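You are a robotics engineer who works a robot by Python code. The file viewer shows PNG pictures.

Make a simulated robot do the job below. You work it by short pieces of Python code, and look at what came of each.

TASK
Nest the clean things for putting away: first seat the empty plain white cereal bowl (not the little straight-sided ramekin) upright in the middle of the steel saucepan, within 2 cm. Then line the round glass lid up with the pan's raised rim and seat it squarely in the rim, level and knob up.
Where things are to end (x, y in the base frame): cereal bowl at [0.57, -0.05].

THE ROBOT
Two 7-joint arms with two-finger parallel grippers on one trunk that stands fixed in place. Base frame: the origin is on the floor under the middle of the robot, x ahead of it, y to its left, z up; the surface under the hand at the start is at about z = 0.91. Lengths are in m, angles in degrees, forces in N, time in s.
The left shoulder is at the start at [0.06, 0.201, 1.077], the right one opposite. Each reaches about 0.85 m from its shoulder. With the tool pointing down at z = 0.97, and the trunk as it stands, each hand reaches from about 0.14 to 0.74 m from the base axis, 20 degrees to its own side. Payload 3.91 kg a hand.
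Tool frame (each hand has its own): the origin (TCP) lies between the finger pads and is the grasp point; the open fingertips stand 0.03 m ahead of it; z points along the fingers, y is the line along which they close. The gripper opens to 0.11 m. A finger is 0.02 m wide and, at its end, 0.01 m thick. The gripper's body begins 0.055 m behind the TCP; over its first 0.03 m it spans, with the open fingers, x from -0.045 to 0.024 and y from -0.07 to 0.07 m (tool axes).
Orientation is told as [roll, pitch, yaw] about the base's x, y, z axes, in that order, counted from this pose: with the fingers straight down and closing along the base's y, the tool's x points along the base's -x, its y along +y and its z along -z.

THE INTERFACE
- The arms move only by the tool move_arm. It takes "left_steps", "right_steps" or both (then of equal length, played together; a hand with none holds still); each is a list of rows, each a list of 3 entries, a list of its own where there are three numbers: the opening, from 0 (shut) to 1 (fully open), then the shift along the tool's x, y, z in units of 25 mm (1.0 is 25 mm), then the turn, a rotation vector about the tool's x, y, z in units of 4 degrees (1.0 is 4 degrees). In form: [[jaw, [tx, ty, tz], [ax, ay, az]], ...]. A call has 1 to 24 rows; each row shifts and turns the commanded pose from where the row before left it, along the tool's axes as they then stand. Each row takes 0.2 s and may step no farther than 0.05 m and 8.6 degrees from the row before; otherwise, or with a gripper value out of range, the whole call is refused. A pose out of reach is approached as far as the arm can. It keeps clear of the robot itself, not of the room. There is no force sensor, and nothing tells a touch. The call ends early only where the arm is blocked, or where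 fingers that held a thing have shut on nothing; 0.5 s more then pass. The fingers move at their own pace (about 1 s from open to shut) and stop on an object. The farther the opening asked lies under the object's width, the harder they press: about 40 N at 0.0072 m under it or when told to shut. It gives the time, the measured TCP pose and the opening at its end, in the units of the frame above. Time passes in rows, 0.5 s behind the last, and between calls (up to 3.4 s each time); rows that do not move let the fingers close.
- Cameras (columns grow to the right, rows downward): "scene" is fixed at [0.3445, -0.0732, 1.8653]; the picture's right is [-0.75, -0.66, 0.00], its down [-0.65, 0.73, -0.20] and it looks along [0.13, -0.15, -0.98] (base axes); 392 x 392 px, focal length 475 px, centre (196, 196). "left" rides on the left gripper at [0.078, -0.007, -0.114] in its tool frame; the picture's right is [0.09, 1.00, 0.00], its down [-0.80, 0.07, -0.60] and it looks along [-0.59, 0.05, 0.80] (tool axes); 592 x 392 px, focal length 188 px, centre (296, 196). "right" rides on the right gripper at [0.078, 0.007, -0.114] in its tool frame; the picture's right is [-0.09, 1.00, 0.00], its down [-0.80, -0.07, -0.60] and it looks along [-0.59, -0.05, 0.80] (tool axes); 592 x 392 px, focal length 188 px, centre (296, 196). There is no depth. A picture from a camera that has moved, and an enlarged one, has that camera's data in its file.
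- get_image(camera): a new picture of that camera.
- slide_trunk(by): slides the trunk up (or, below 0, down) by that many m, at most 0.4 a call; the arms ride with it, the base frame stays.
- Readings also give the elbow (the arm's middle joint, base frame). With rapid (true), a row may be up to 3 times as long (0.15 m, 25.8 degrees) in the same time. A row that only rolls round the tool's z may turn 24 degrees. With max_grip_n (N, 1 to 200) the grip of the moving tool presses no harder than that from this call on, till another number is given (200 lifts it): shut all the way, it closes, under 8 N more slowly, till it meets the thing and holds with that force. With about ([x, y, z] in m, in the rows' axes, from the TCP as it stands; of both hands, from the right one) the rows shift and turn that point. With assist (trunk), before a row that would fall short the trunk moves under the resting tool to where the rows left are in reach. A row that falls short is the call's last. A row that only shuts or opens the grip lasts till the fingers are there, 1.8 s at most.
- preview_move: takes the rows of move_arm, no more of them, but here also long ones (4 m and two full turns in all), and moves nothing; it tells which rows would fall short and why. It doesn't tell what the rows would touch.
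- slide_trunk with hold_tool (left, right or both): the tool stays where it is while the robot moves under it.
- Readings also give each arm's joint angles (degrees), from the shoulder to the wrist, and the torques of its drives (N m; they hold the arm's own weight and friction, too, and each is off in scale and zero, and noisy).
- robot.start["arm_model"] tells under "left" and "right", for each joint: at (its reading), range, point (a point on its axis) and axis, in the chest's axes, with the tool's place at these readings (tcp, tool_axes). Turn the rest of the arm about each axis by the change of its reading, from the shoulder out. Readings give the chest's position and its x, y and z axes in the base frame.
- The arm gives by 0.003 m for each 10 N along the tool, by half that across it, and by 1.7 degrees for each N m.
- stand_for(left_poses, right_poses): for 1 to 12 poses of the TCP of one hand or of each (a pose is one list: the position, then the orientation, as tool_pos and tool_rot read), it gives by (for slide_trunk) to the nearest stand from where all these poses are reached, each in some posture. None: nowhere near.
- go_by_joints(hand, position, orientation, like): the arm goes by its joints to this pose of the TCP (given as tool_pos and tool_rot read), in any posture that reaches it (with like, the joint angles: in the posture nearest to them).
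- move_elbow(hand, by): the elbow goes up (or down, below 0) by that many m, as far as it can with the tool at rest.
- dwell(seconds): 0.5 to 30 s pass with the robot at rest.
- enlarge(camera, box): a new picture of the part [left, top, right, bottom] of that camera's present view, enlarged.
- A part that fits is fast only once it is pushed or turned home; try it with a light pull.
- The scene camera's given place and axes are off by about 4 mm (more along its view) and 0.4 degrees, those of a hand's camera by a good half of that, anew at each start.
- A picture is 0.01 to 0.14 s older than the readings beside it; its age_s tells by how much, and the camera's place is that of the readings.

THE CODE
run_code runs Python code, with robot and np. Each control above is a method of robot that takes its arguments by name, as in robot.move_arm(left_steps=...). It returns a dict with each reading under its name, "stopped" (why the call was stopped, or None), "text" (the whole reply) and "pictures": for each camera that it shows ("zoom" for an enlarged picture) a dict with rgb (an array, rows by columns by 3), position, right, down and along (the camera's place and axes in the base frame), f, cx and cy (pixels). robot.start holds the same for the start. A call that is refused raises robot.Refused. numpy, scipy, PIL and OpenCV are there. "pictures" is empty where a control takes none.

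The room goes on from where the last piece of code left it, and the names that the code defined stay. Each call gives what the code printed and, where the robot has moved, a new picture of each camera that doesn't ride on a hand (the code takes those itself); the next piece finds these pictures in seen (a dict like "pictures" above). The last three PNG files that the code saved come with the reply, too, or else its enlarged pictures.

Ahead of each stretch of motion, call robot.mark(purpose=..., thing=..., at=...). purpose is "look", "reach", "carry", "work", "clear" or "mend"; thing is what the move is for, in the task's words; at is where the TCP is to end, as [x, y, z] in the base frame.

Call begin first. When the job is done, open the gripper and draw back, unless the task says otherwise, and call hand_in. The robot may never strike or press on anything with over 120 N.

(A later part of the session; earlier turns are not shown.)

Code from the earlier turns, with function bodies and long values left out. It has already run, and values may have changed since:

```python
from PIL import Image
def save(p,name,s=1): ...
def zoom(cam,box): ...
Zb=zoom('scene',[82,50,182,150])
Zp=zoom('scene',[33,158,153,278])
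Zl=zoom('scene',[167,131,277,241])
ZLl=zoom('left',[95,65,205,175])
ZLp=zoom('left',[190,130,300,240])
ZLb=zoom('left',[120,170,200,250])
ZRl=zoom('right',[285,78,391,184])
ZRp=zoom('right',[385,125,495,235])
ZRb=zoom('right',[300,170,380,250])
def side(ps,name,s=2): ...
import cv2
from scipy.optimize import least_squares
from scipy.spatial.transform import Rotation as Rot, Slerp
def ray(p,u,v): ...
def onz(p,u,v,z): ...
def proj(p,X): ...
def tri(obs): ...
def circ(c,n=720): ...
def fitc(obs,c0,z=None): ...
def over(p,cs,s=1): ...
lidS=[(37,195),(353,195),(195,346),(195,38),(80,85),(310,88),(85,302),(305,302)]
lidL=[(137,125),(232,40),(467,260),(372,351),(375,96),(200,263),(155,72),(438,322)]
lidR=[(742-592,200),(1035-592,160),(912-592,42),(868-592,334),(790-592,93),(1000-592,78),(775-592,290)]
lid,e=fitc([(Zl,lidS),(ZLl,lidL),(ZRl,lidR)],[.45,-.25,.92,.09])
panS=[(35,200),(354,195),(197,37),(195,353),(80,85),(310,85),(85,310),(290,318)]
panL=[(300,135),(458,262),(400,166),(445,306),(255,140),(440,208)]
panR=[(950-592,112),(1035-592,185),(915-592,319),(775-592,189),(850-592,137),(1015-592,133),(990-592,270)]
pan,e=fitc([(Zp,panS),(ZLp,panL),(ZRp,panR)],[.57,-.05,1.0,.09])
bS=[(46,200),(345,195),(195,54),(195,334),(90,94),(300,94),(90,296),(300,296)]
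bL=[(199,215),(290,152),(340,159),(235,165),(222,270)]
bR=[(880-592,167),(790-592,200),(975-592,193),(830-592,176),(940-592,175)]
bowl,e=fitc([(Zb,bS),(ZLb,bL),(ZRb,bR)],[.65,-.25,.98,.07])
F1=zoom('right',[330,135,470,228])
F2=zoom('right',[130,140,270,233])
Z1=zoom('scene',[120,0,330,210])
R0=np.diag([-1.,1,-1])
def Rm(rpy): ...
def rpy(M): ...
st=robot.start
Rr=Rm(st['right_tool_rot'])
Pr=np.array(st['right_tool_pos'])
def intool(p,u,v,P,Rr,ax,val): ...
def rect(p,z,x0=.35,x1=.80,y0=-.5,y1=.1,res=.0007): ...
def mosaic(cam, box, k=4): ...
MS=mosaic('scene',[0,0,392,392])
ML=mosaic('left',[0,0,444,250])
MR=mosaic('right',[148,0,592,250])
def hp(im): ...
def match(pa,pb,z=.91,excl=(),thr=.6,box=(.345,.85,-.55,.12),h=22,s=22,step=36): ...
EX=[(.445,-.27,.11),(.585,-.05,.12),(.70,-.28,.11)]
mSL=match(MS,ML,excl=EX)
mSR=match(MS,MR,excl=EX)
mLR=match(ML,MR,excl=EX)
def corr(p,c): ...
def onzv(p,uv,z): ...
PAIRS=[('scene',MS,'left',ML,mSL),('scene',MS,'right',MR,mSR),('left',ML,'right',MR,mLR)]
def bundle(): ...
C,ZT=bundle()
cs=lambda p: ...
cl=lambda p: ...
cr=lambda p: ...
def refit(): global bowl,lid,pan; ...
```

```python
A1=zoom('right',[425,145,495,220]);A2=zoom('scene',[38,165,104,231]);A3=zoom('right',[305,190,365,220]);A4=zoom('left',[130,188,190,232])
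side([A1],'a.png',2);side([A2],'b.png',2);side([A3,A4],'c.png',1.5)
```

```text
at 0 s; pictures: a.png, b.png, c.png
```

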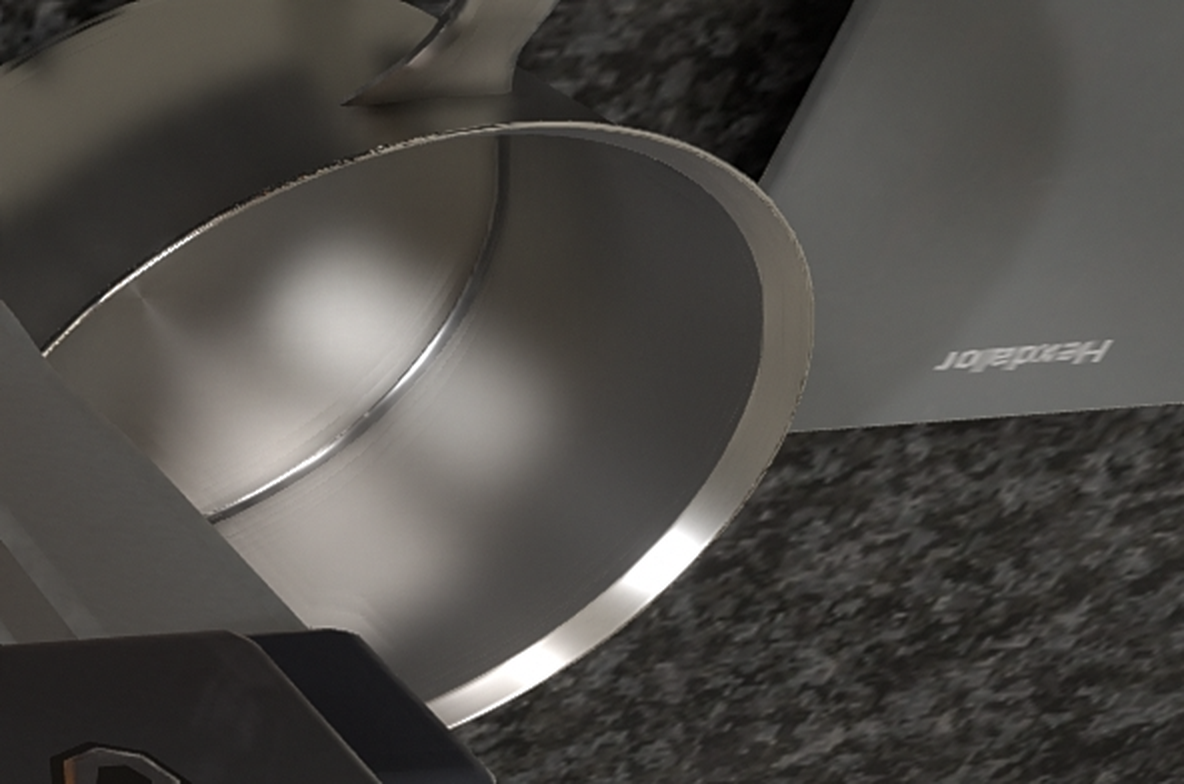

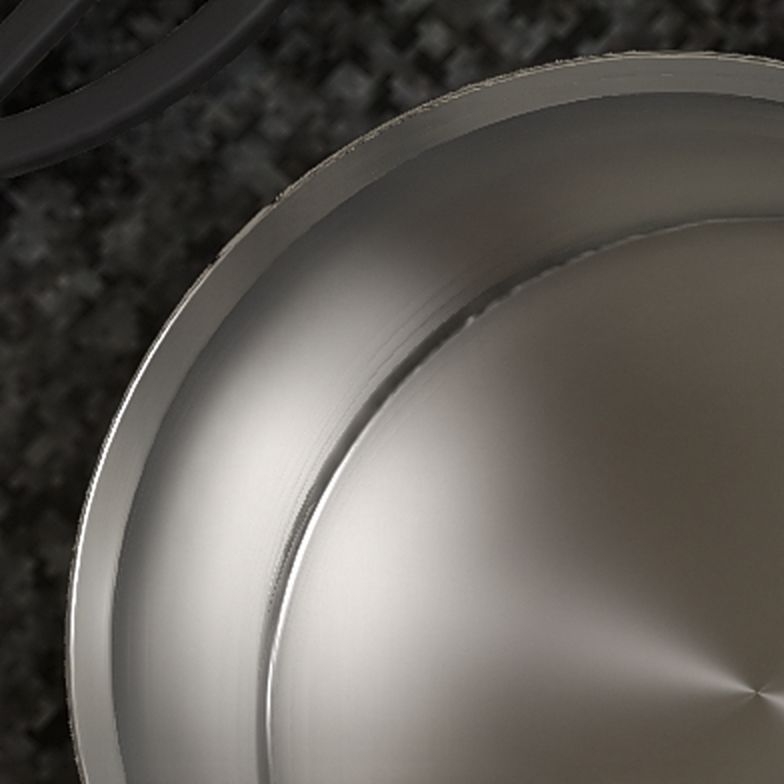

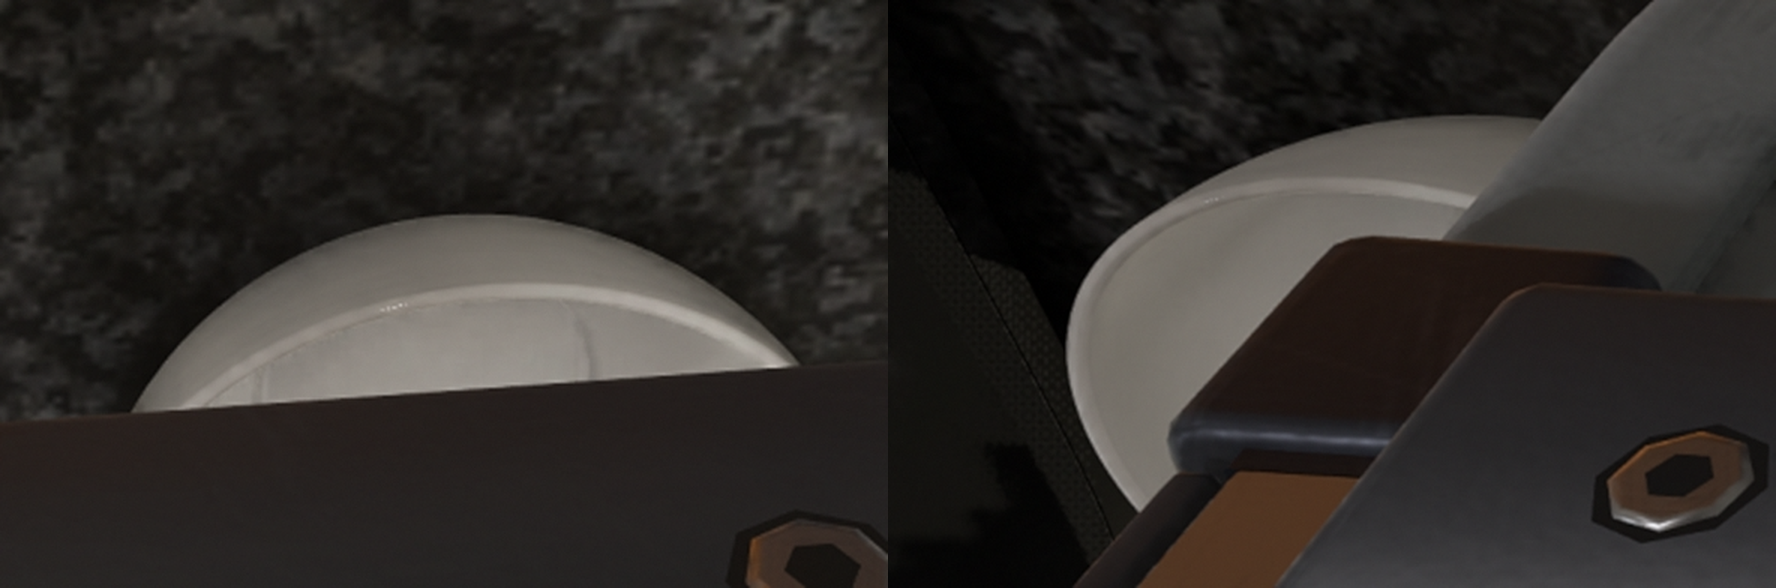

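```python
h=lambda pts,s=2,dx=0:[((u-dx)/s,v/s) for u,v in pts]
print('outer',fitc([(cr(A1),h([(560,121),(700,148),(790,230),(815,320),(790,435),(690,570),(560,670),(450,728),(250,198),(100,296)])),(cs(A2),h([(65,650),(95,460),(215,258),(420,105),(660,51),(78,780)])),(cs(Zp),[(354,195),(195,353)])],pan))
print('lip bottom',fitc([(cr(A1),h([(550,135),(660,160),(740,230),(763,320),(730,440),(660,538),(550,635),(430,703)])),(cs(A2),h([(112,640),(150,450),(300,236),(480,124),(680,92),(126,780)]))],pan))
print('floor edge',fitc([(cr(A1),h([(510,150),(490,260),(440,355),(345,447),(215,522)])),(cs(A2),h([(258,700),(290,530),(370,400),(500,282),(740,217)]))],pan,.913))
# silhouettes -> r(z) bounds for the bowl
def env(p,pts,c,zs):
    out=[]
    for z in zs:
        X=onzv(p,pts,z);out.append(np.hypot(X[:,0]-c[0],X[:,1]-c[1]).min())
    return np.round(out,4)
zs=np.arange(.975,.915,-.005);print(zs)
print(env(cr(A3),h([(133,410),(180,355),(250,290),(350,237),(480,214),(600,232),(700,278),(797,362)],1.5),bowl,zs))
print(env(cl(A4),h([(1066,350),(1090,270),(1170,202),(1250,160),(1350,127),(1450,115),(1535,120)],1.5,888),bowl,zs))
print(env(cs(Zb),[(200,338),(250,329),(160,334)],bowl,zs))
print('bowl rim',fitc([(cr(A3),h([(545,284),(400,299),(250,360),(700,312),(790,360)],1.5)),(cl(A4),h([(1066,350),(1090,270),(1170,202),(1340,177),(1470,197),(1100,460)],1.5,888)),(cs(Zb),bS)],bowl))
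print('inner floor',fitc([(cs(Zb),[(145,235),(275,235),(210,172),(210,298)])],bowl,.915))
for hand in ('left','right'):
  for pose in ([.68,-.2,.985,0,0,0],[.61,-.272,.985,0,0,90],[.61,-.272,.985,0,0,-90],[.63,-.22,.985,0,0,45],[.572,.02,.99,0,0,0],[.5,-.05,.99,0,0,90],[.5,-.05,.99,0,0,-90]):
    try: print(hand,pose,robot.stand_for(**{hand+'_poses':[pose]})['text'])
    except Exception as e: print(e)
```

```text
outer (array([ 0.5718, -0.0512,  0.9999,  0.0892]), 0.00037)
lip bottom (array([ 0.5718, -0.0516,  0.9947,  0.0838]), 0.00025)
floor edge (array([ 0.5726, -0.0496,  0.913 ,  0.0835]), 0.00061)
[0.975 0.97  0.965 0.96  0.955 0.95  0.945 0.94  0.935 0.93  0.925 0.92 ]
[0.0759 0.0744 0.0731 0.0721 0.0705 0.0675 0.0645 0.0618 0.0583 0.0549
 0.0508 0.0468]
[0.0753 0.0747 0.0739 0.0725 0.0709 0.0692 0.0665 0.0634 0.0595 0.0552
 0.0511 0.0473]
[0.0764 0.075  0.0735 0.072  0.0703 0.0686 0.067  0.0653 0.0636 0.062
 0.0602 0.0584]
bowl rim (array([ 0.681 , -0.2716,  0.9757,  0.0751]), 0.00056)
inner floor (array([ 0.682 , -0.2727,  0.915 ,  0.0352]), 0.0004)
left [0.68, -0.2, 0.985, 0, 0, 0] by: None
left [0.61, -0.272, 0.985, 0, 0, 90] by: None
left [0.61, -0.272, 0.985, 0, 0, -90] by: None
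left [0.63, -0.22, 0.985, 0, 0, 45] by: None
left [0.572, 0.02, 0.99, 0, 0, 0] by: 0.0
left [0.5, -0.05, 0.99, 0, 0, 90] by: 0.0
left [0.5, -0.05, 0.99, 0, 0, -90] by: 0.0
right [0.68, -0.2, 0.985, 0, 0, 0] by: None
right [0.61, -0.272, 0.985, 0, 0, 90] by: 0.0
right [0.61, -0.272, 0.985, 0, 0, -90] by: 0.0
right [0.63, -0.22, 0.985, 0, 0, 45] by: 0.0
right [0.572, 0.02, 0.99, 0, 0, 0] by: 0.0
right [0.5, -0.05, 0.99, 0, 0, 90] by: 0.0
right [0.5, -0.05, 0.99, 0, 0, -90] by: 0.0
at 0 s; pictures: scene
```

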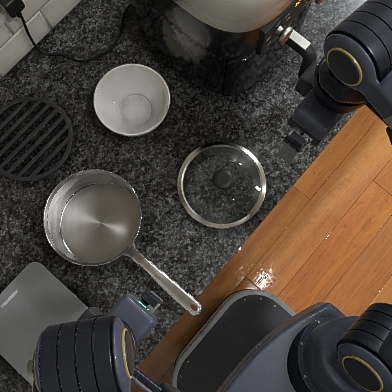

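```python
from scipy.interpolate import CubicSpline, PchipInterpolator
last=dict(robot.start)
def cur():
    return np.array(last['right_tool_pos']),Rm(last['right_tool_rot'])
def plan(wps,jaw0,step=.03,ang=6.5,n=None,start=None,ease=True):
    """wps: list of (pos,R,jaw); smooth path through them"""
    P,Rc=start if start is not None else cur()
    ps=[P]+[np.array(w[0],float) for w in wps];Rs=[Rc]+[w[1] for w in wps];js=[jaw0]+[w[2] for w in wps]
    seg=[max(np.linalg.norm(ps[i+1]-ps[i])/step,np.degrees(Rot.from_matrix(Rs[i].T@Rs[i+1]).magnitude())/ang,.3) for i in range(len(wps))]
    s=np.r_[0,np.cumsum(seg)]
    f=PchipInterpolator(s,np.array(ps));sl=Slerp(s,Rot.from_matrix(np.array(Rs)))
    if n is None: n=int(np.ceil(s[-1]))+(2 if ease else 0)
    w=np.ones(n)
    if ease and n>=4: w[0]=w[-1]=.35;w[1]=w[-2]=.75
    ts=np.clip(np.cumsum(w)/w.sum()*s[-1],0,s[-1]);rows=[]
    for t in ts:
        p=f(t);Rn=sl(t).as_matrix()
        rows.append([float(np.interp(t,s,js)),(Rc.T@(p-P)/.025).tolist(),(np.degrees(Rot.from_matrix(Rc.T@Rn).as_rotvec())/4).tolist()])
        P,Rc=p,Rn
    return rows
def go(rows,**k):
    global last
    last=robot.move_arm(right_steps=rows,**k)
    print({a:last[a] for a in last if a.startswith('right') or a in('stopped','time','chest position','left_tool_pos')})
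    return last
Rz=lambda a:Rot.from_euler('z',a,degrees=True).as_matrix()
Ry=lambda a:Rot.from_euler('y',a,degrees=True).as_matrix()
Rg=Ry(-11)@Rz(-90)@R0
rim=np.array([.681-.0733,-.2718,.9755])
Pg=rim-.014*Rg[:,2];Ppre=Pg-.055*Rg[:,2]
print(Pg,Ppre,rpy(Rg))
rows=plan([([.55,-.278,1.13],Ry(-9)@Rz(-75)@R0,.4),(Ppre,Rg,.3)],1.0)
print(len(rows));print(robot.preview_move(right_steps=rows)['text'])
Rp=Rz(45)@Ry(-7)@Rz(-90)@R0
def longrows(wps,start=None):
    P,Rc=start if start is not None else cur();rows=[]
    for p,Rn,j in wps:
        p=np.array(p,float);rows.append([j,(Rc.T@(p-P)/.025).tolist(),(np.degrees(Rot.from_matrix(Rc.T@Rn).as_rotvec())/4).tolist()]);P,Rc=p,Rn
    return rows
Rl=Rz(-45)@R0
print(robot.preview_move(right_steps=longrows([(Ppre,Rg,.3),(Pg,Rg,.3),(Pg+[0,0,.13],Rg,0),([.524,-.099,1.12],Rp,0),([.524,-.099,1.0],Rp,0),([.524,-.099,1.08],Rp,0),([.4415,-.27,1.05],Rl,.6),([.4415,-.27,.975],Rl,.6),([.4415,-.27,1.1],Rl,.4),([.572,-.051,1.1],Rl,.4),([.572,-.051,1.05],Rl,.4)]))['text'])
```

```text
[ 0.60502867 -0.2718      0.98924278] [ 0.59453418 -0.2718      1.04323228] [ 11.   0. -90.]
17
every row is in reach
every row is in reach
at 0 s; pictures: scene
```

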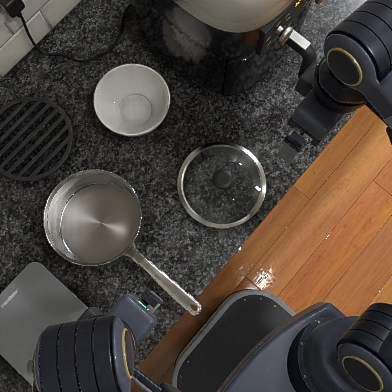

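```python
robot.mark(purpose='reach',thing='cereal bowl',at=Pg.round(4).tolist())
go(rows)
H1=robot.get_image(camera='right')['pictures']['right']
side([over(cr(H1),[[.681,-.2716,.9757,.0751],lid])],'a.png',2)
```

```text
{'stopped': None, 'time': 4.5, 'left_tool_pos': [0.375, 0.0325, 1.2208], 'right_tool_pos': [0.5937, -0.2701, 1.0448], 'right_tool_rot': [11.0, 0.0, -89.9], 'right_grip_width': 0.034, 'right_joint angles': [-1.9, 35.1, -4.2, 72.4, -19.3, 61.8, 94.2], 'right_joint torques': [-5.28, -15.45, 1.86, -5.41, 0.04, -0.36, 0.07], 'right_elbow': [0.2499, -0.2894, 1.3374], "right joints allow a turn about the tool's z of": [120.0, -290.0], 'chest position': [0.0018, -0.0, 1.0772]}
at 5 s; pictures: scene, a.png
```

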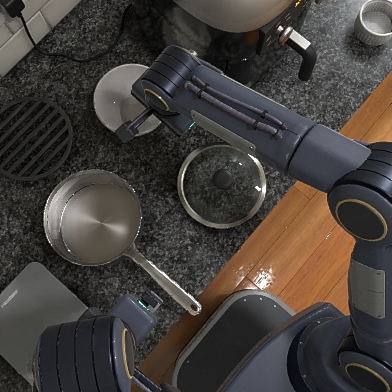

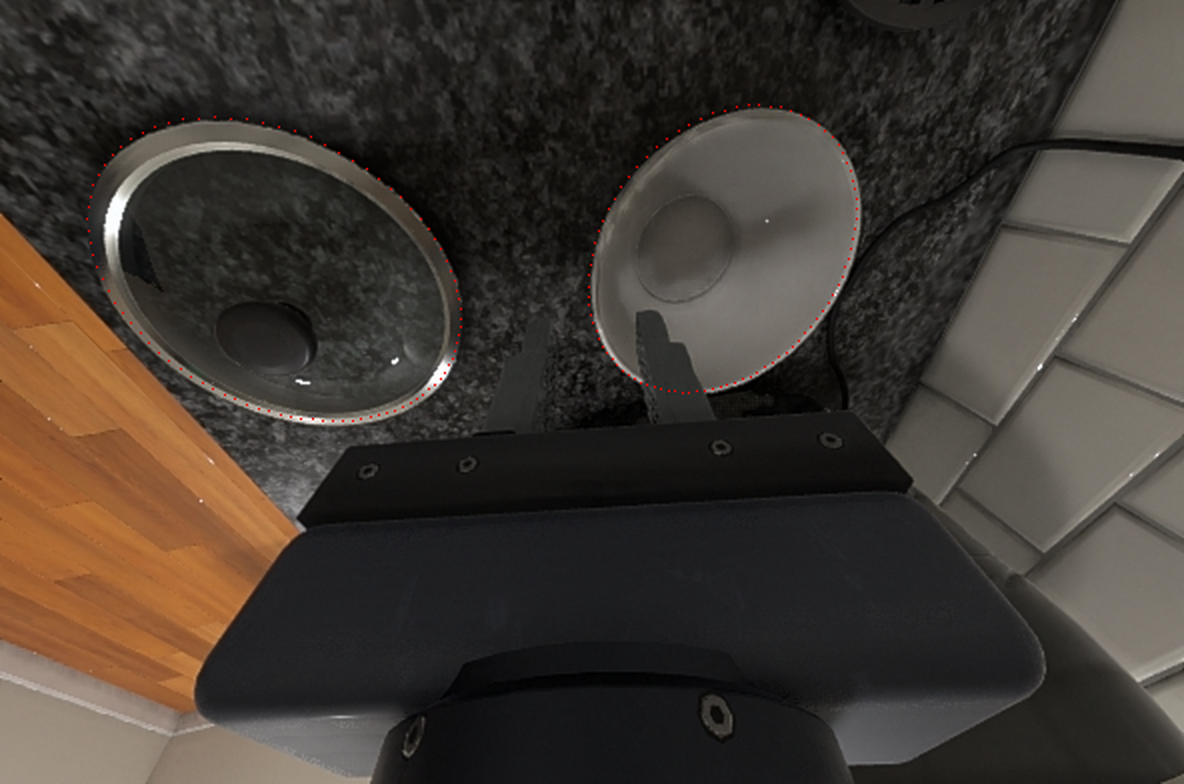

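```python
M1=mosaic('right',[0,0,444,250])
m1=match(MS,M1,excl=EX,step=28);print(len(m1))
PAIRS.append(('scene',MS,'right',M1,m1))
C,ZT=bundle();refit()
B1=zoom('right',[270,45,450,205]);K1=zoom('right',[85,135,185,205])
print(M1['position'],H1['position'])
side([over(cr(B1),[bowl])],'a.png',2)
def bright(p,g=.5):
    q=dict(p);q['rgb']=(255*(np.asarray(p['rgb'])/255.)**g).astype('uint8');return q
side([bright(K1,.7)],'b.png',2)
```

```text
59
rms mm 0.11247480970897018 z 0.9105089653785101
scene [ 1.7 -0.4 15.8] [-0.07  0.25  0.52]
left [-4.3  0.5 -0.3] [ 0.1   0.14 -0.09]
right [-1.4  2.6  1.1] [-0.04  0.1   0.25]
lid [ 0.4429 -0.2712  0.9199  0.0891] 0.00075
knob (array([ 0.44226335, -0.27174885,  0.97039581]), [array([ 1.8, -0.9]), array([1.6, 0.3]), array([0.8, 0.4])])
pan [ 0.5713 -0.0553  1.0034  0.0882] 0.00076
panbottom (array([ 0.57187765, -0.0551939 ,  0.91492484]), [array([0.2, 0.5]), array([ 0.2, -0.5]), array([-0.2,  1.1])])
bowl [ 0.6803 -0.2741  0.9773  0.0744] 0.00076
[ 0.5782 -0.1925  1.159 ] [ 0.5782 -0.1925  1.159 ]
at 5 s; pictures: a.png, b.png
```

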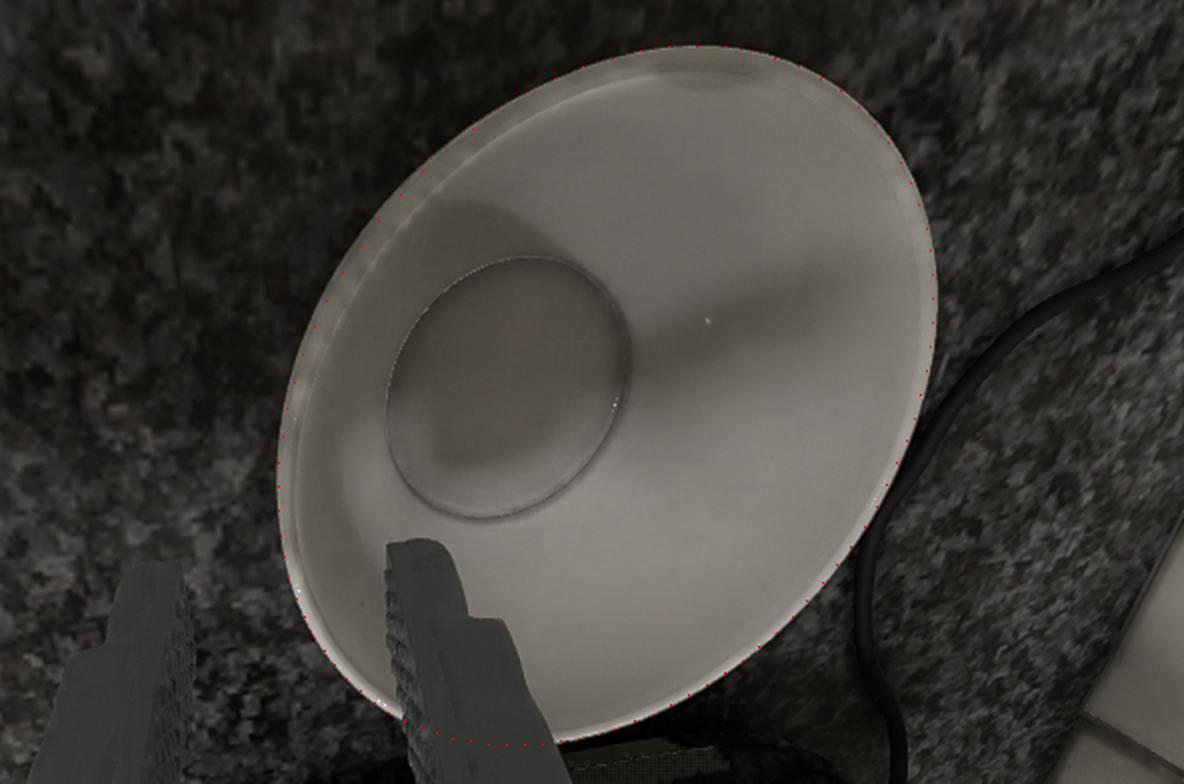

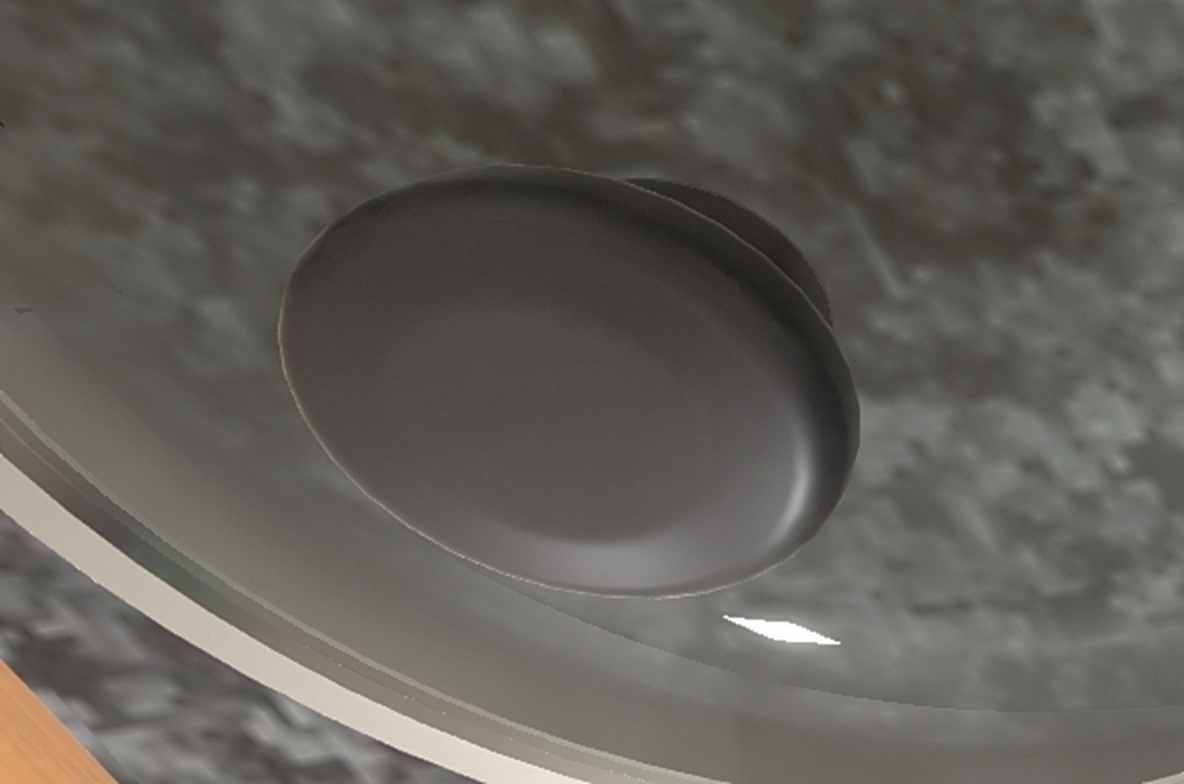

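```python
VIEWS={'S':('scene',MS),'L0':('left',ML),'R0':('right',MR),'R1':('right',M1)}
PR=[('S','L0',mSL),('S','R0',mSR),('L0','R0',mLR),('S','R1',m1)]
tips=[(F1,(145,71.5),[.0095,.055,.03]),(F1,(133.5,157.5),[-.0095,.055,.03]),(F2,(430,98),[.0095,-.055,.03]),(F2,(456.5,177.5),[-.0095,-.055,.03])]
def bundle2():
    idx={'scene':0,'left':6,'right':12};vn=[v for v in VIEWS if v!='S']
    sig=np.r_[[.003,.003,.008],[np.radians(.35)]*3,([.0017,.0017,.003]+[np.radians(.2)]*3)*2,.004,([.0008]*3+[np.radians(.08)]*3)*len(vn)]
    def cv(x,v):
        c=x[idx[VIEWS[v][0]]:idx[VIEWS[v][0]]+6]
        return c if v=='S' else c+x[19+6*vn.index(v):25+6*vn.index(v)]
    def res(x):
        r=[x/sig]
        for p,uv,X in tips: r.append((proj(corr(p,x[12:18]),Pr+Rr@np.array(X))[0]-uv)/5)
        for a_,b_,m in PR:
            a=onzv(corr(VIEWS[a_][1],cv(x,a_)),[k[0] for k in m],.91+x[18]);b=onzv(corr(VIEWS[b_][1],cv(x,b_)),[k[1] for k in m],.91+x[18])
            e=((a-b)[:,:2]/.0004).ravel();r.append(e/(1+(e/2)**2)**.4)
        return np.concatenate(r)
    s=least_squares(res,np.zeros(len(sig)),x_scale=sig)
    print('z',.91+s.x[18],'tips',s.fun[len(sig):len(sig)+8].round(1))
    V={v:cv(s.x,v) for v in VIEWS};V['right']=s.x[12:18]
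    for n in V: print(n,(V[n][:3]*1000).round(1),np.degrees(V[n][3:]).round(2))
    return V
V=bundle2()
C={'scene':V['S'],'left':V['L0'],'right':V['R0']};refit()
b1=h([(277,480),(300,355),(400,190),(560,78),(700,45),(830,80),(915,185),(939,295),(910,460),(810,610),(680,708),(570,741),(380,710),(310,625)])
bowl,e=fitc([(cs(Zb),bS),(cl(ZLb),bL),(cr(ZRb),bR),(corr(B1,V['R1']),b1)],bowl);print(bowl,e)
k1=h([(278,335),(320,235),(420,180),(520,164),(640,187),(770,260),(845,360),(860,430),(820,535),(730,588),(640,598),(500,573),(380,505),(305,420)])
kS=[(163,172),(237,172),(200,135),(200,209)]
print('knob',fitc([(corr(K1,V['R1']),k1),(cs(Zl),kS),(cr(ZRl),[(864-592,232),(936-592,226),(905-592,194),(896-592,264)])],[.44,-.27,.965,.02]))
print('knob base',env(corr(K1,V['R1']),h([(650,178),(730,200),(800,255),(830,315)]),lid,np.arange(.955,.93,-.005)))
for z in (.95,.945,.94,.935):
    X=onzv(corr(K1,V['R1']),h([(650,178),(730,200),(800,255),(830,315)]),z);X2=onzv(cl(ZLl),[(280,206),(299,216),(307,235)],z);print(z,np.hypot(*(np.r_[X,X2][:,:2]-lid[:2]).T).round(4))
```

```text
z 0.9090173298548895 tips [0.2 0.1 0.2 0.1 0.4 0.3 0.3 0.3]
S [ 0.9  0.3 11.2] [-0.14  0.22  0.52]
L0 [-1.1  0.6 -1.8] [ 0.12  0.18 -0.08]
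R0 [-0.6  2.6 -0.3] [0.   0.13 0.25]
R1 [-0.8  1.2  0.2] [0.03 0.04 0.29]
right [-0.3  1.9  0. ] [0.01 0.09 0.25]
lid [ 0.4427 -0.2696  0.9185  0.0896] 0.00076
knob (array([ 0.44202832, -0.270189  ,  0.96931206]), [array([ 1.8, -0.9]), array([1.6, 0.4]), array([0.8, 0.3])])
pan [ 0.5718 -0.0525  1.0024  0.0888] 0.00076
panbottom (array([ 0.57238098, -0.05226692,  0.91344783]), [array([0.2, 0.5]), array([ 0.2, -0.5]), array([-0.3,  1.2])])
bowl [ 0.6815 -0.2725  0.9761  0.0748] 0.00076
[ 0.6815 -0.2725  0.9769  0.0752] 0.00086
knob (array([ 0.4429, -0.2699,  0.9619,  0.0212]), 0.00084)
knob base [0.0193 0.0165 0.0139 0.0114 0.0083]
0.95 [0.0166 0.0178 0.0176 0.0165 0.0158 0.0181 0.0161]
0.945 [0.0139 0.0146 0.0145 0.014  0.013  0.0141 0.0128]
0.94 [0.0115 0.0114 0.0114 0.0118 0.0109 0.0102 0.0101]
0.935 [0.0097 0.0083 0.0085 0.0104 0.0102 0.0063 0.0084]
at 5 s; pictures: none, as the robot has not moved
```

```python
rim=np.array([.6815-.0728,-.2725,.977]);Pg=rim-.0138*Rg[:,2]
rows=plan([(Pg,Rg,.22)],.3,step=.018)
rows+=[[0.0,[0,0,0],[0,0,0]]]
go(rows)
cr=lambda p:corr(p,V['right'])
G1=zoom('right',[220,30,490,225]);G2=zoom('right',[255,135,345,205])
side([over(cr(G1),[bowl])],'a.png',2);side([G2],'b.png',2)
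```

```text
{'stopped': None, 'time': 7.0, 'left_tool_pos': [0.375, 0.0325, 1.2208], 'right_tool_pos': [0.6052, -0.2725, 0.9897], 'right_tool_rot': [10.9, -0.2, -89.9], 'right_grip_width': 0.0001, 'right_joint angles': [-0.1, 40.5, -5.2, 73.2, -19.4, 55.1, 94.0], 'right_joint torques': [-5.3, -15.67, 1.82, -5.65, 0.07, -0.27, 0.03], 'right_elbow': [0.2786, -0.2909, 1.3178], "right joints allow a turn about the tool's z of": [120.0, -290.0], 'chest position': [0.0018, -0.0, 1.0772]}
at 7 s; pictures: scene, a.png, b.png
```

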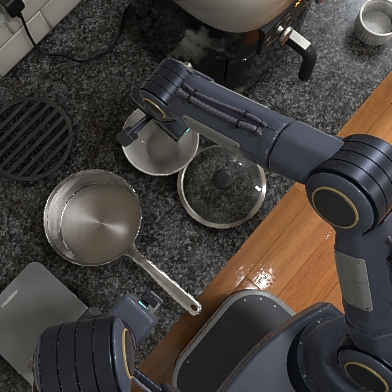

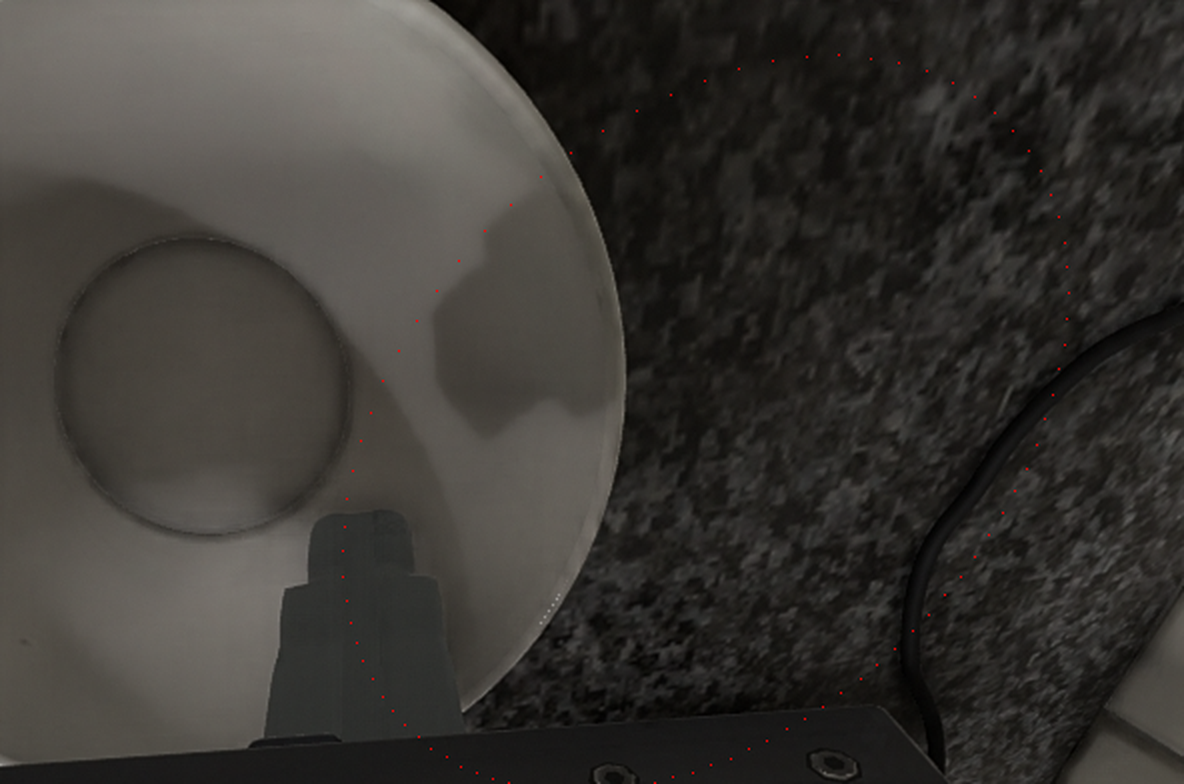

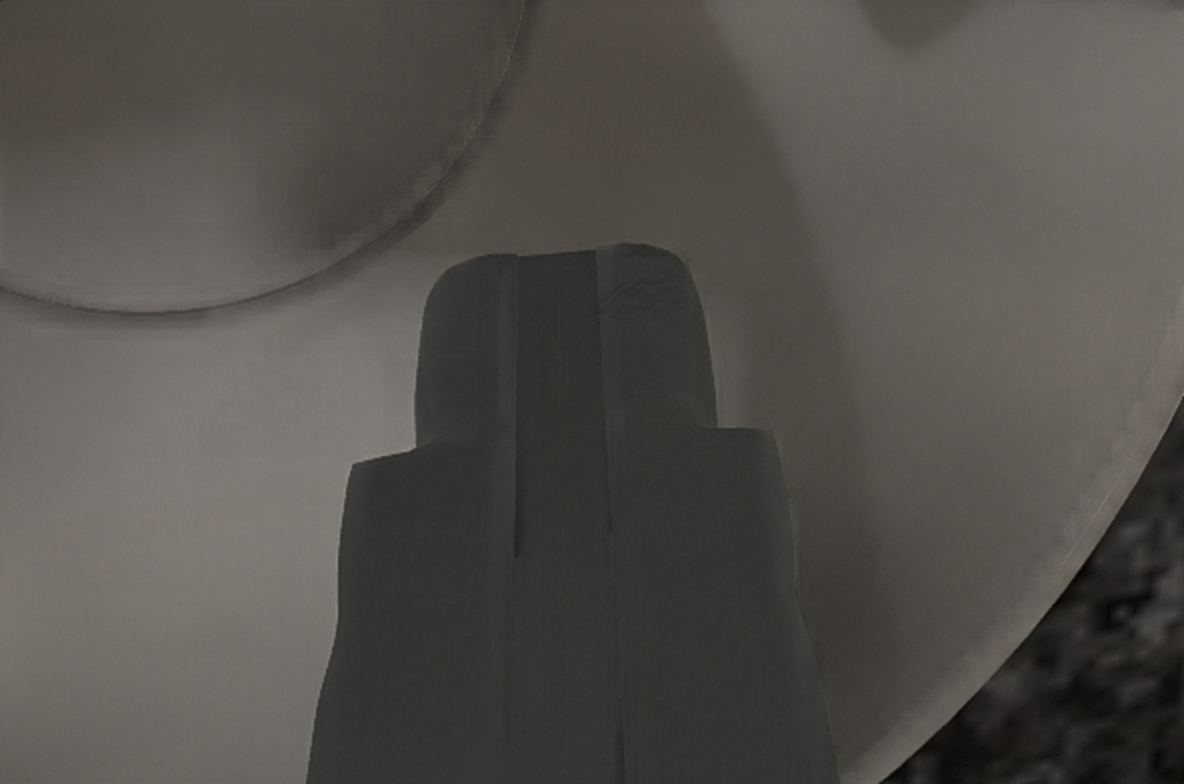

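```python
print(last['text'])
H2=robot.get_image(camera='right')['pictures']['right']
S2=zoom('scene',[110,85,280,255]);L2=zoom('left',[95,100,230,235])
side([over(cr(H2),[lid])],'a.png',2);side([over(cs(S2),[lid])],'b.png',2);side([over(cl(L2),[lid])],'c.png',2)
```

```text
time: 7.0
left_tool_pos: [0.375, 0.0325, 1.2208]
left_tool_rot: [0.1, 0.1, 0.0]
left_grip_width: 0.1101
left_joint angles: [-48.1, 19.3, -8.9, 80.0, -12.5, 93.9, 39.9]
left_joint torques: [-2.62, -7.1, 1.23, -6.82, 0.08, 0.01, 0.01]
left_elbow: [0.1374, 0.2309, 1.4068]
right_tool_pos: [0.6052, -0.2725, 0.9897]
right_tool_rot: [10.9, -0.2, -89.9]
right_grip_width: 0.0001
right_joint angles: [-0.1, 40.5, -5.2, 73.2, -19.4, 55.1, 94.0]
right_joint torques: [-5.3, -15.67, 1.82, -5.65, 0.07, -0.27, 0.03]
right_elbow: [0.2786, -0.2909, 1.3178]
right joints allow a turn about the tool's z of: [120.0, -290.0]
trunk travel left (down, up): [-0.521, 0.069]
chest position: [0.0018, -0.0, 1.0772]
chest axes: [[1.0, 0.0, -0.002], [0.0, 1.0, 0.0005], [0.002, -0.0005, 1.0]]
at 7 s; pictures: a.png, b.png, c.png
```

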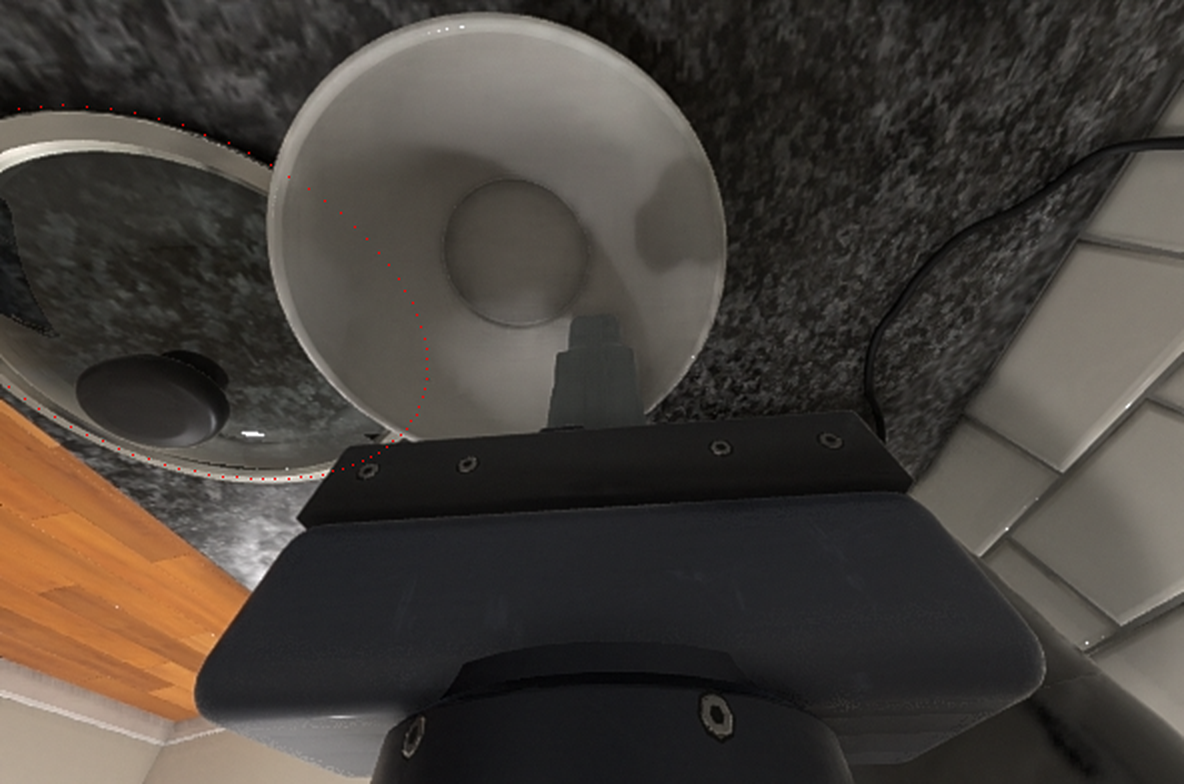

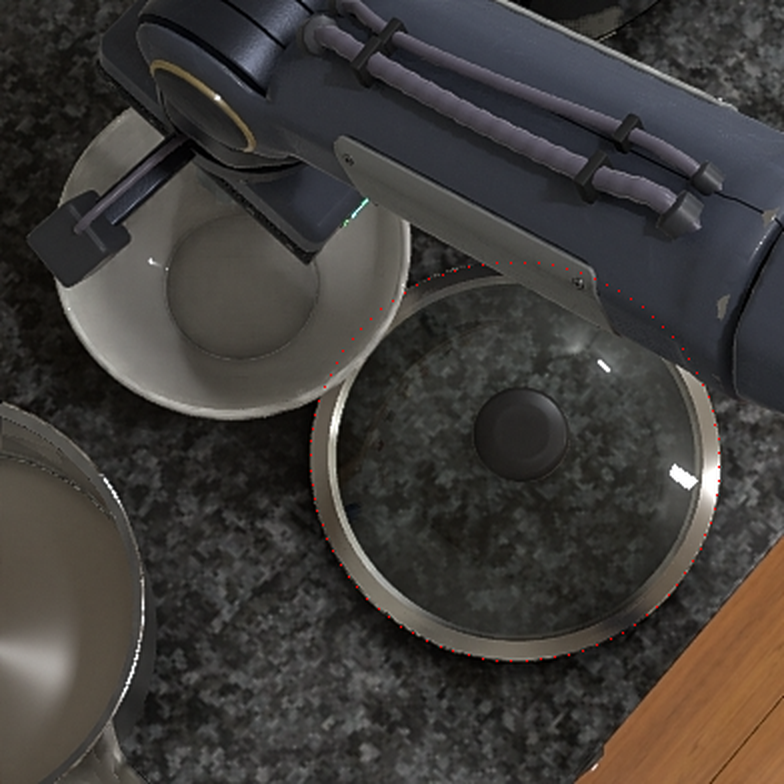

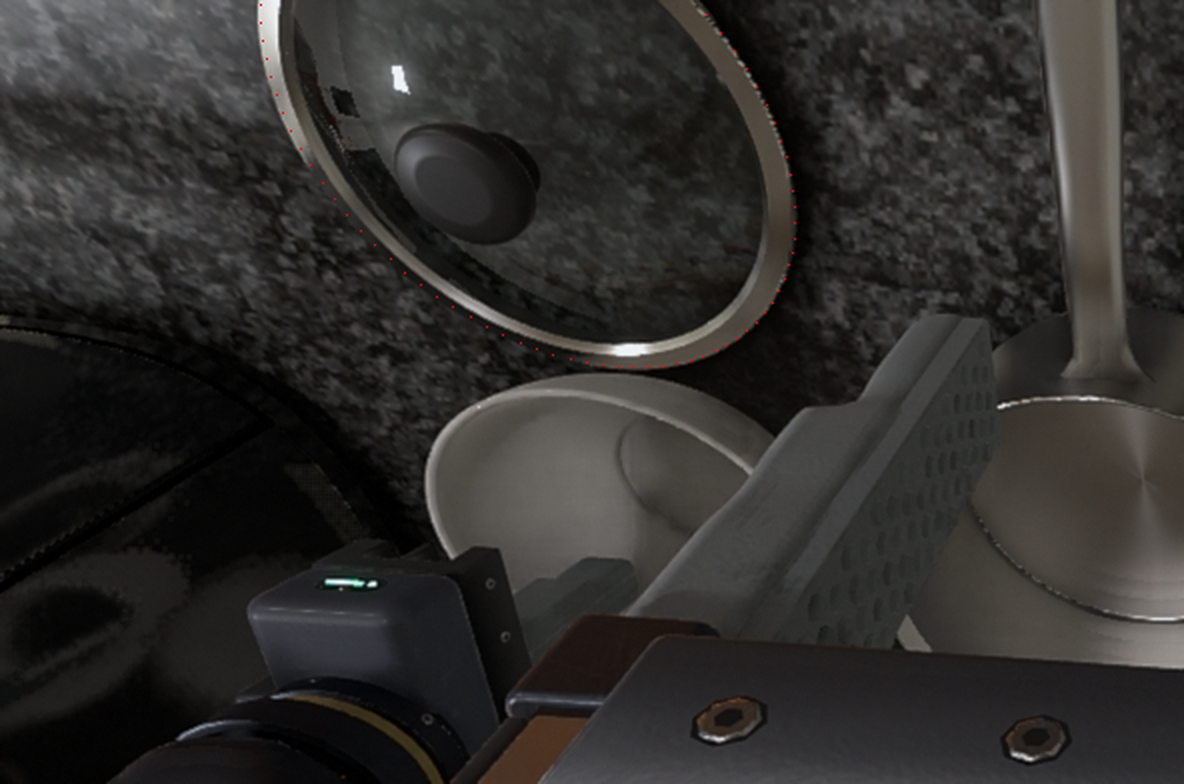

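```python
b2=h([(267,220),(300,110),(380,37),(490,11),(600,40),(690,122),(728,240),(705,345),(650,412),(380,425),(300,340)])
s2=h([(57,280),(65,190),(125,108),(90,355),(160,405),(230,419),(340,378),(395,315),(410,250)])
l2=h([(425,487),(445,430),(490,402),(560,389),(660,407),(750,466),(447,555)])
bowl2,e=fitc([(cr(H2),b2),(cs(S2),s2),(cl(L2),l2)],bowl);print(bowl2,e)
for o in [(cr(H2),b2),(cs(S2),s2),(cl(L2),l2)]: print(fitc([o],bowl2,.9765))
```

```text
[ 0.5865 -0.2503  0.9757  0.0753] 0.00071
(array([ 0.5865, -0.2507,  0.9765,  0.0751]), 0.0003)
(array([ 0.5861, -0.2497,  0.9765,  0.075 ]), 0.00057)
(array([ 0.5866, -0.2489,  0.9765,  0.0757]), 0.00077)
at 7 s; pictures: none, as the robot has not moved
```

```python
rim=np.array([.5865-.0728,-.2505,.9765]);Pg=rim-.0135*Rg[:,2]
robot.mark(purpose='mend',thing='cereal bowl',at=Pg.round(4).tolist())
Ppre=Pg-.032*Rg[:,2]
rows=plan([([.575,-.266,1.022],Rg,.2),([.53,-.255,1.031],Rg,.3),(Ppre,Rg,.3)],0.0,step=.024)
go(rows)
H3=robot.get_image(camera='right')['pictures']['right']
side([over(cr(H3),[bowl2,lid])],'a.png',2)
```

```text
{'stopped': None, 'time': 8.7, 'left_tool_pos': [0.375, 0.0324, 1.2208], 'right_tool_pos': [0.505, -0.2498, 1.0216], 'right_tool_rot': [11.3, 0.1, -90.1], 'right_grip_width': 0.0331, 'right_joint angles': [-4.5, 23.4, -5.0, 96.8, -23.2, 50.3, 101.7], 'right_joint torques': [-4.0, -11.36, 2.12, -5.78, 0.09, -0.17, 0.04], 'right_elbow': [0.1911, -0.2972, 1.3744], "right joints allow a turn about the tool's z of": [130.0, -300.0], 'chest position': [0.0014, -0.0, 1.0767]}
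at 9 s; pictures: scene, a.png
```

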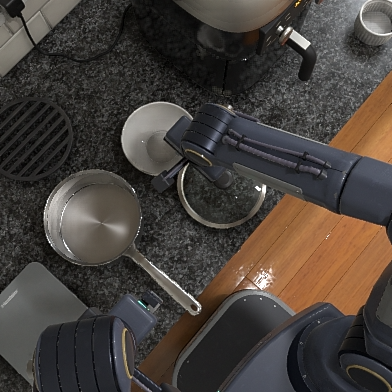

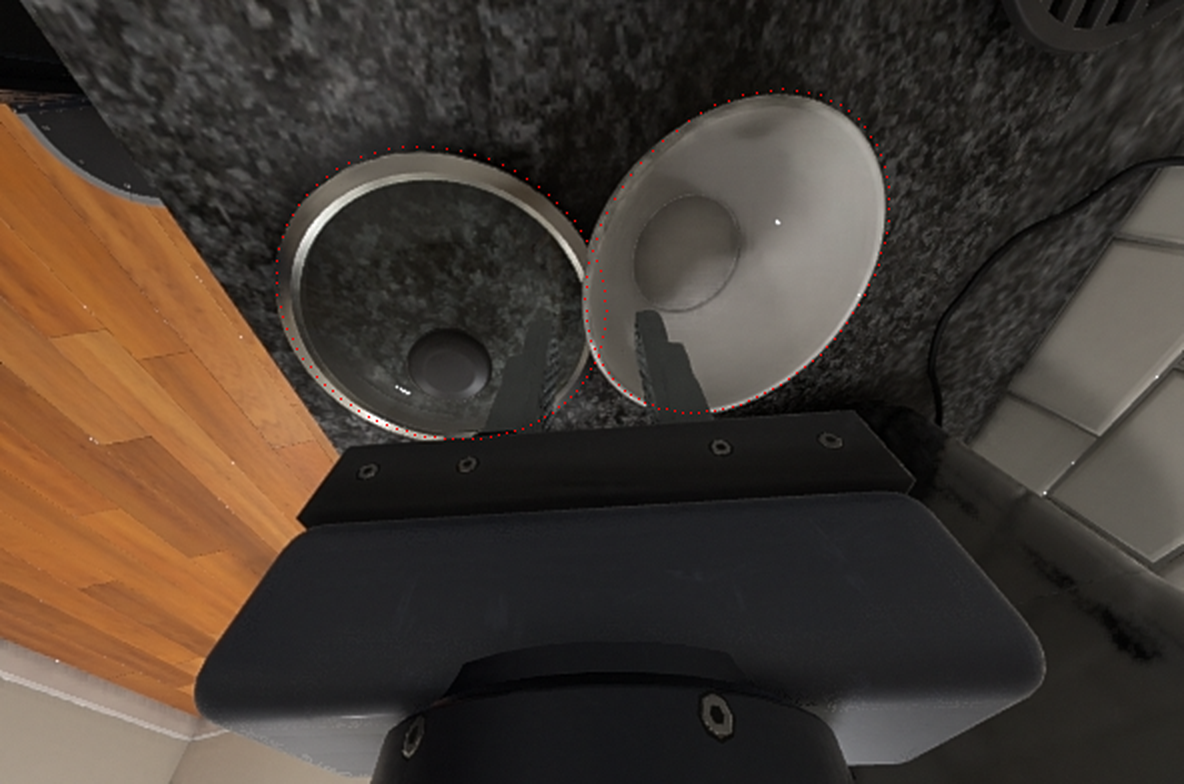

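```python
robot.mark(purpose='reach',thing='cereal bowl',at=Pg.round(4).tolist())
go(plan([(Pg+[-.0005,0,0],Rg,.18)],.3,step=.018))
H4=robot.get_image(camera='right')['pictures']['right']
def ringmean(p,c,dr):
    c=np.array(c)+[0,0,0,dr];uv=proj(p,circ(c,72)[np.r_[0:16]]).astype(int)
    return np.asarray(p['rgb'])[uv[:,1],uv[:,0]].mean()
a,b=ringmean(cr(H4),bowl2,-.006),ringmean(cr(H4),bowl2,.006);print(a,b)
if a>1.8*b: go([[0.0,[0,0,0],[0,0,0]]])
G1=zoom('right',[220,30,490,225]);G2=zoom('right',[255,135,345,205])
side([over(cr(G1),[bowl2])],'a.png',2);side([G2],'b.png',2)
```

```text
{'stopped': None, 'time': 10.2, 'left_tool_pos': [0.3749, 0.0325, 1.2208], 'right_tool_pos': [0.5106, -0.2509, 0.99], 'right_tool_rot': [10.8, 0.0, -90.2], 'right_grip_width': 0.0192, 'right_joint angles': [-3.6, 27.1, -5.9, 97.4, -23.7, 46.2, 102.0], 'right_joint torques': [-4.01, -12.2, 1.95, -5.13, 0.08, -0.31, 0.01], 'right_elbow': [0.2121, -0.2952, 1.3614], "right joints allow a turn about the tool's z of": [130.0, -300.0], 'chest position': [0.0015, -0.0, 1.0767]}
155.14583333333334 41.770833333333336
{'stopped': None, 'time': 10.8, 'left_tool_pos': [0.3758, 0.0325, 1.2205], 'right_tool_pos': [0.5125, -0.2496, 0.9936], 'right_tool_rot': [11.8, 0.0, -90.2], 'right_grip_width': 0.0042, 'right_joint angles': [-3.7, 26.7, -5.9, 97.7, -23.9, 45.4, 102.3], 'right_joint torques': [-3.55, -9.71, 1.07, -2.98, 0.14, 0.52, 0.03], 'right_elbow': [0.213, -0.2949, 1.3651], "right joints allow a turn about the tool's z of": [130.0, -300.0], 'chest position': [0.0025, 0.0002, 1.0768]}
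at 11 s; pictures: scene, a.png, b.png
```

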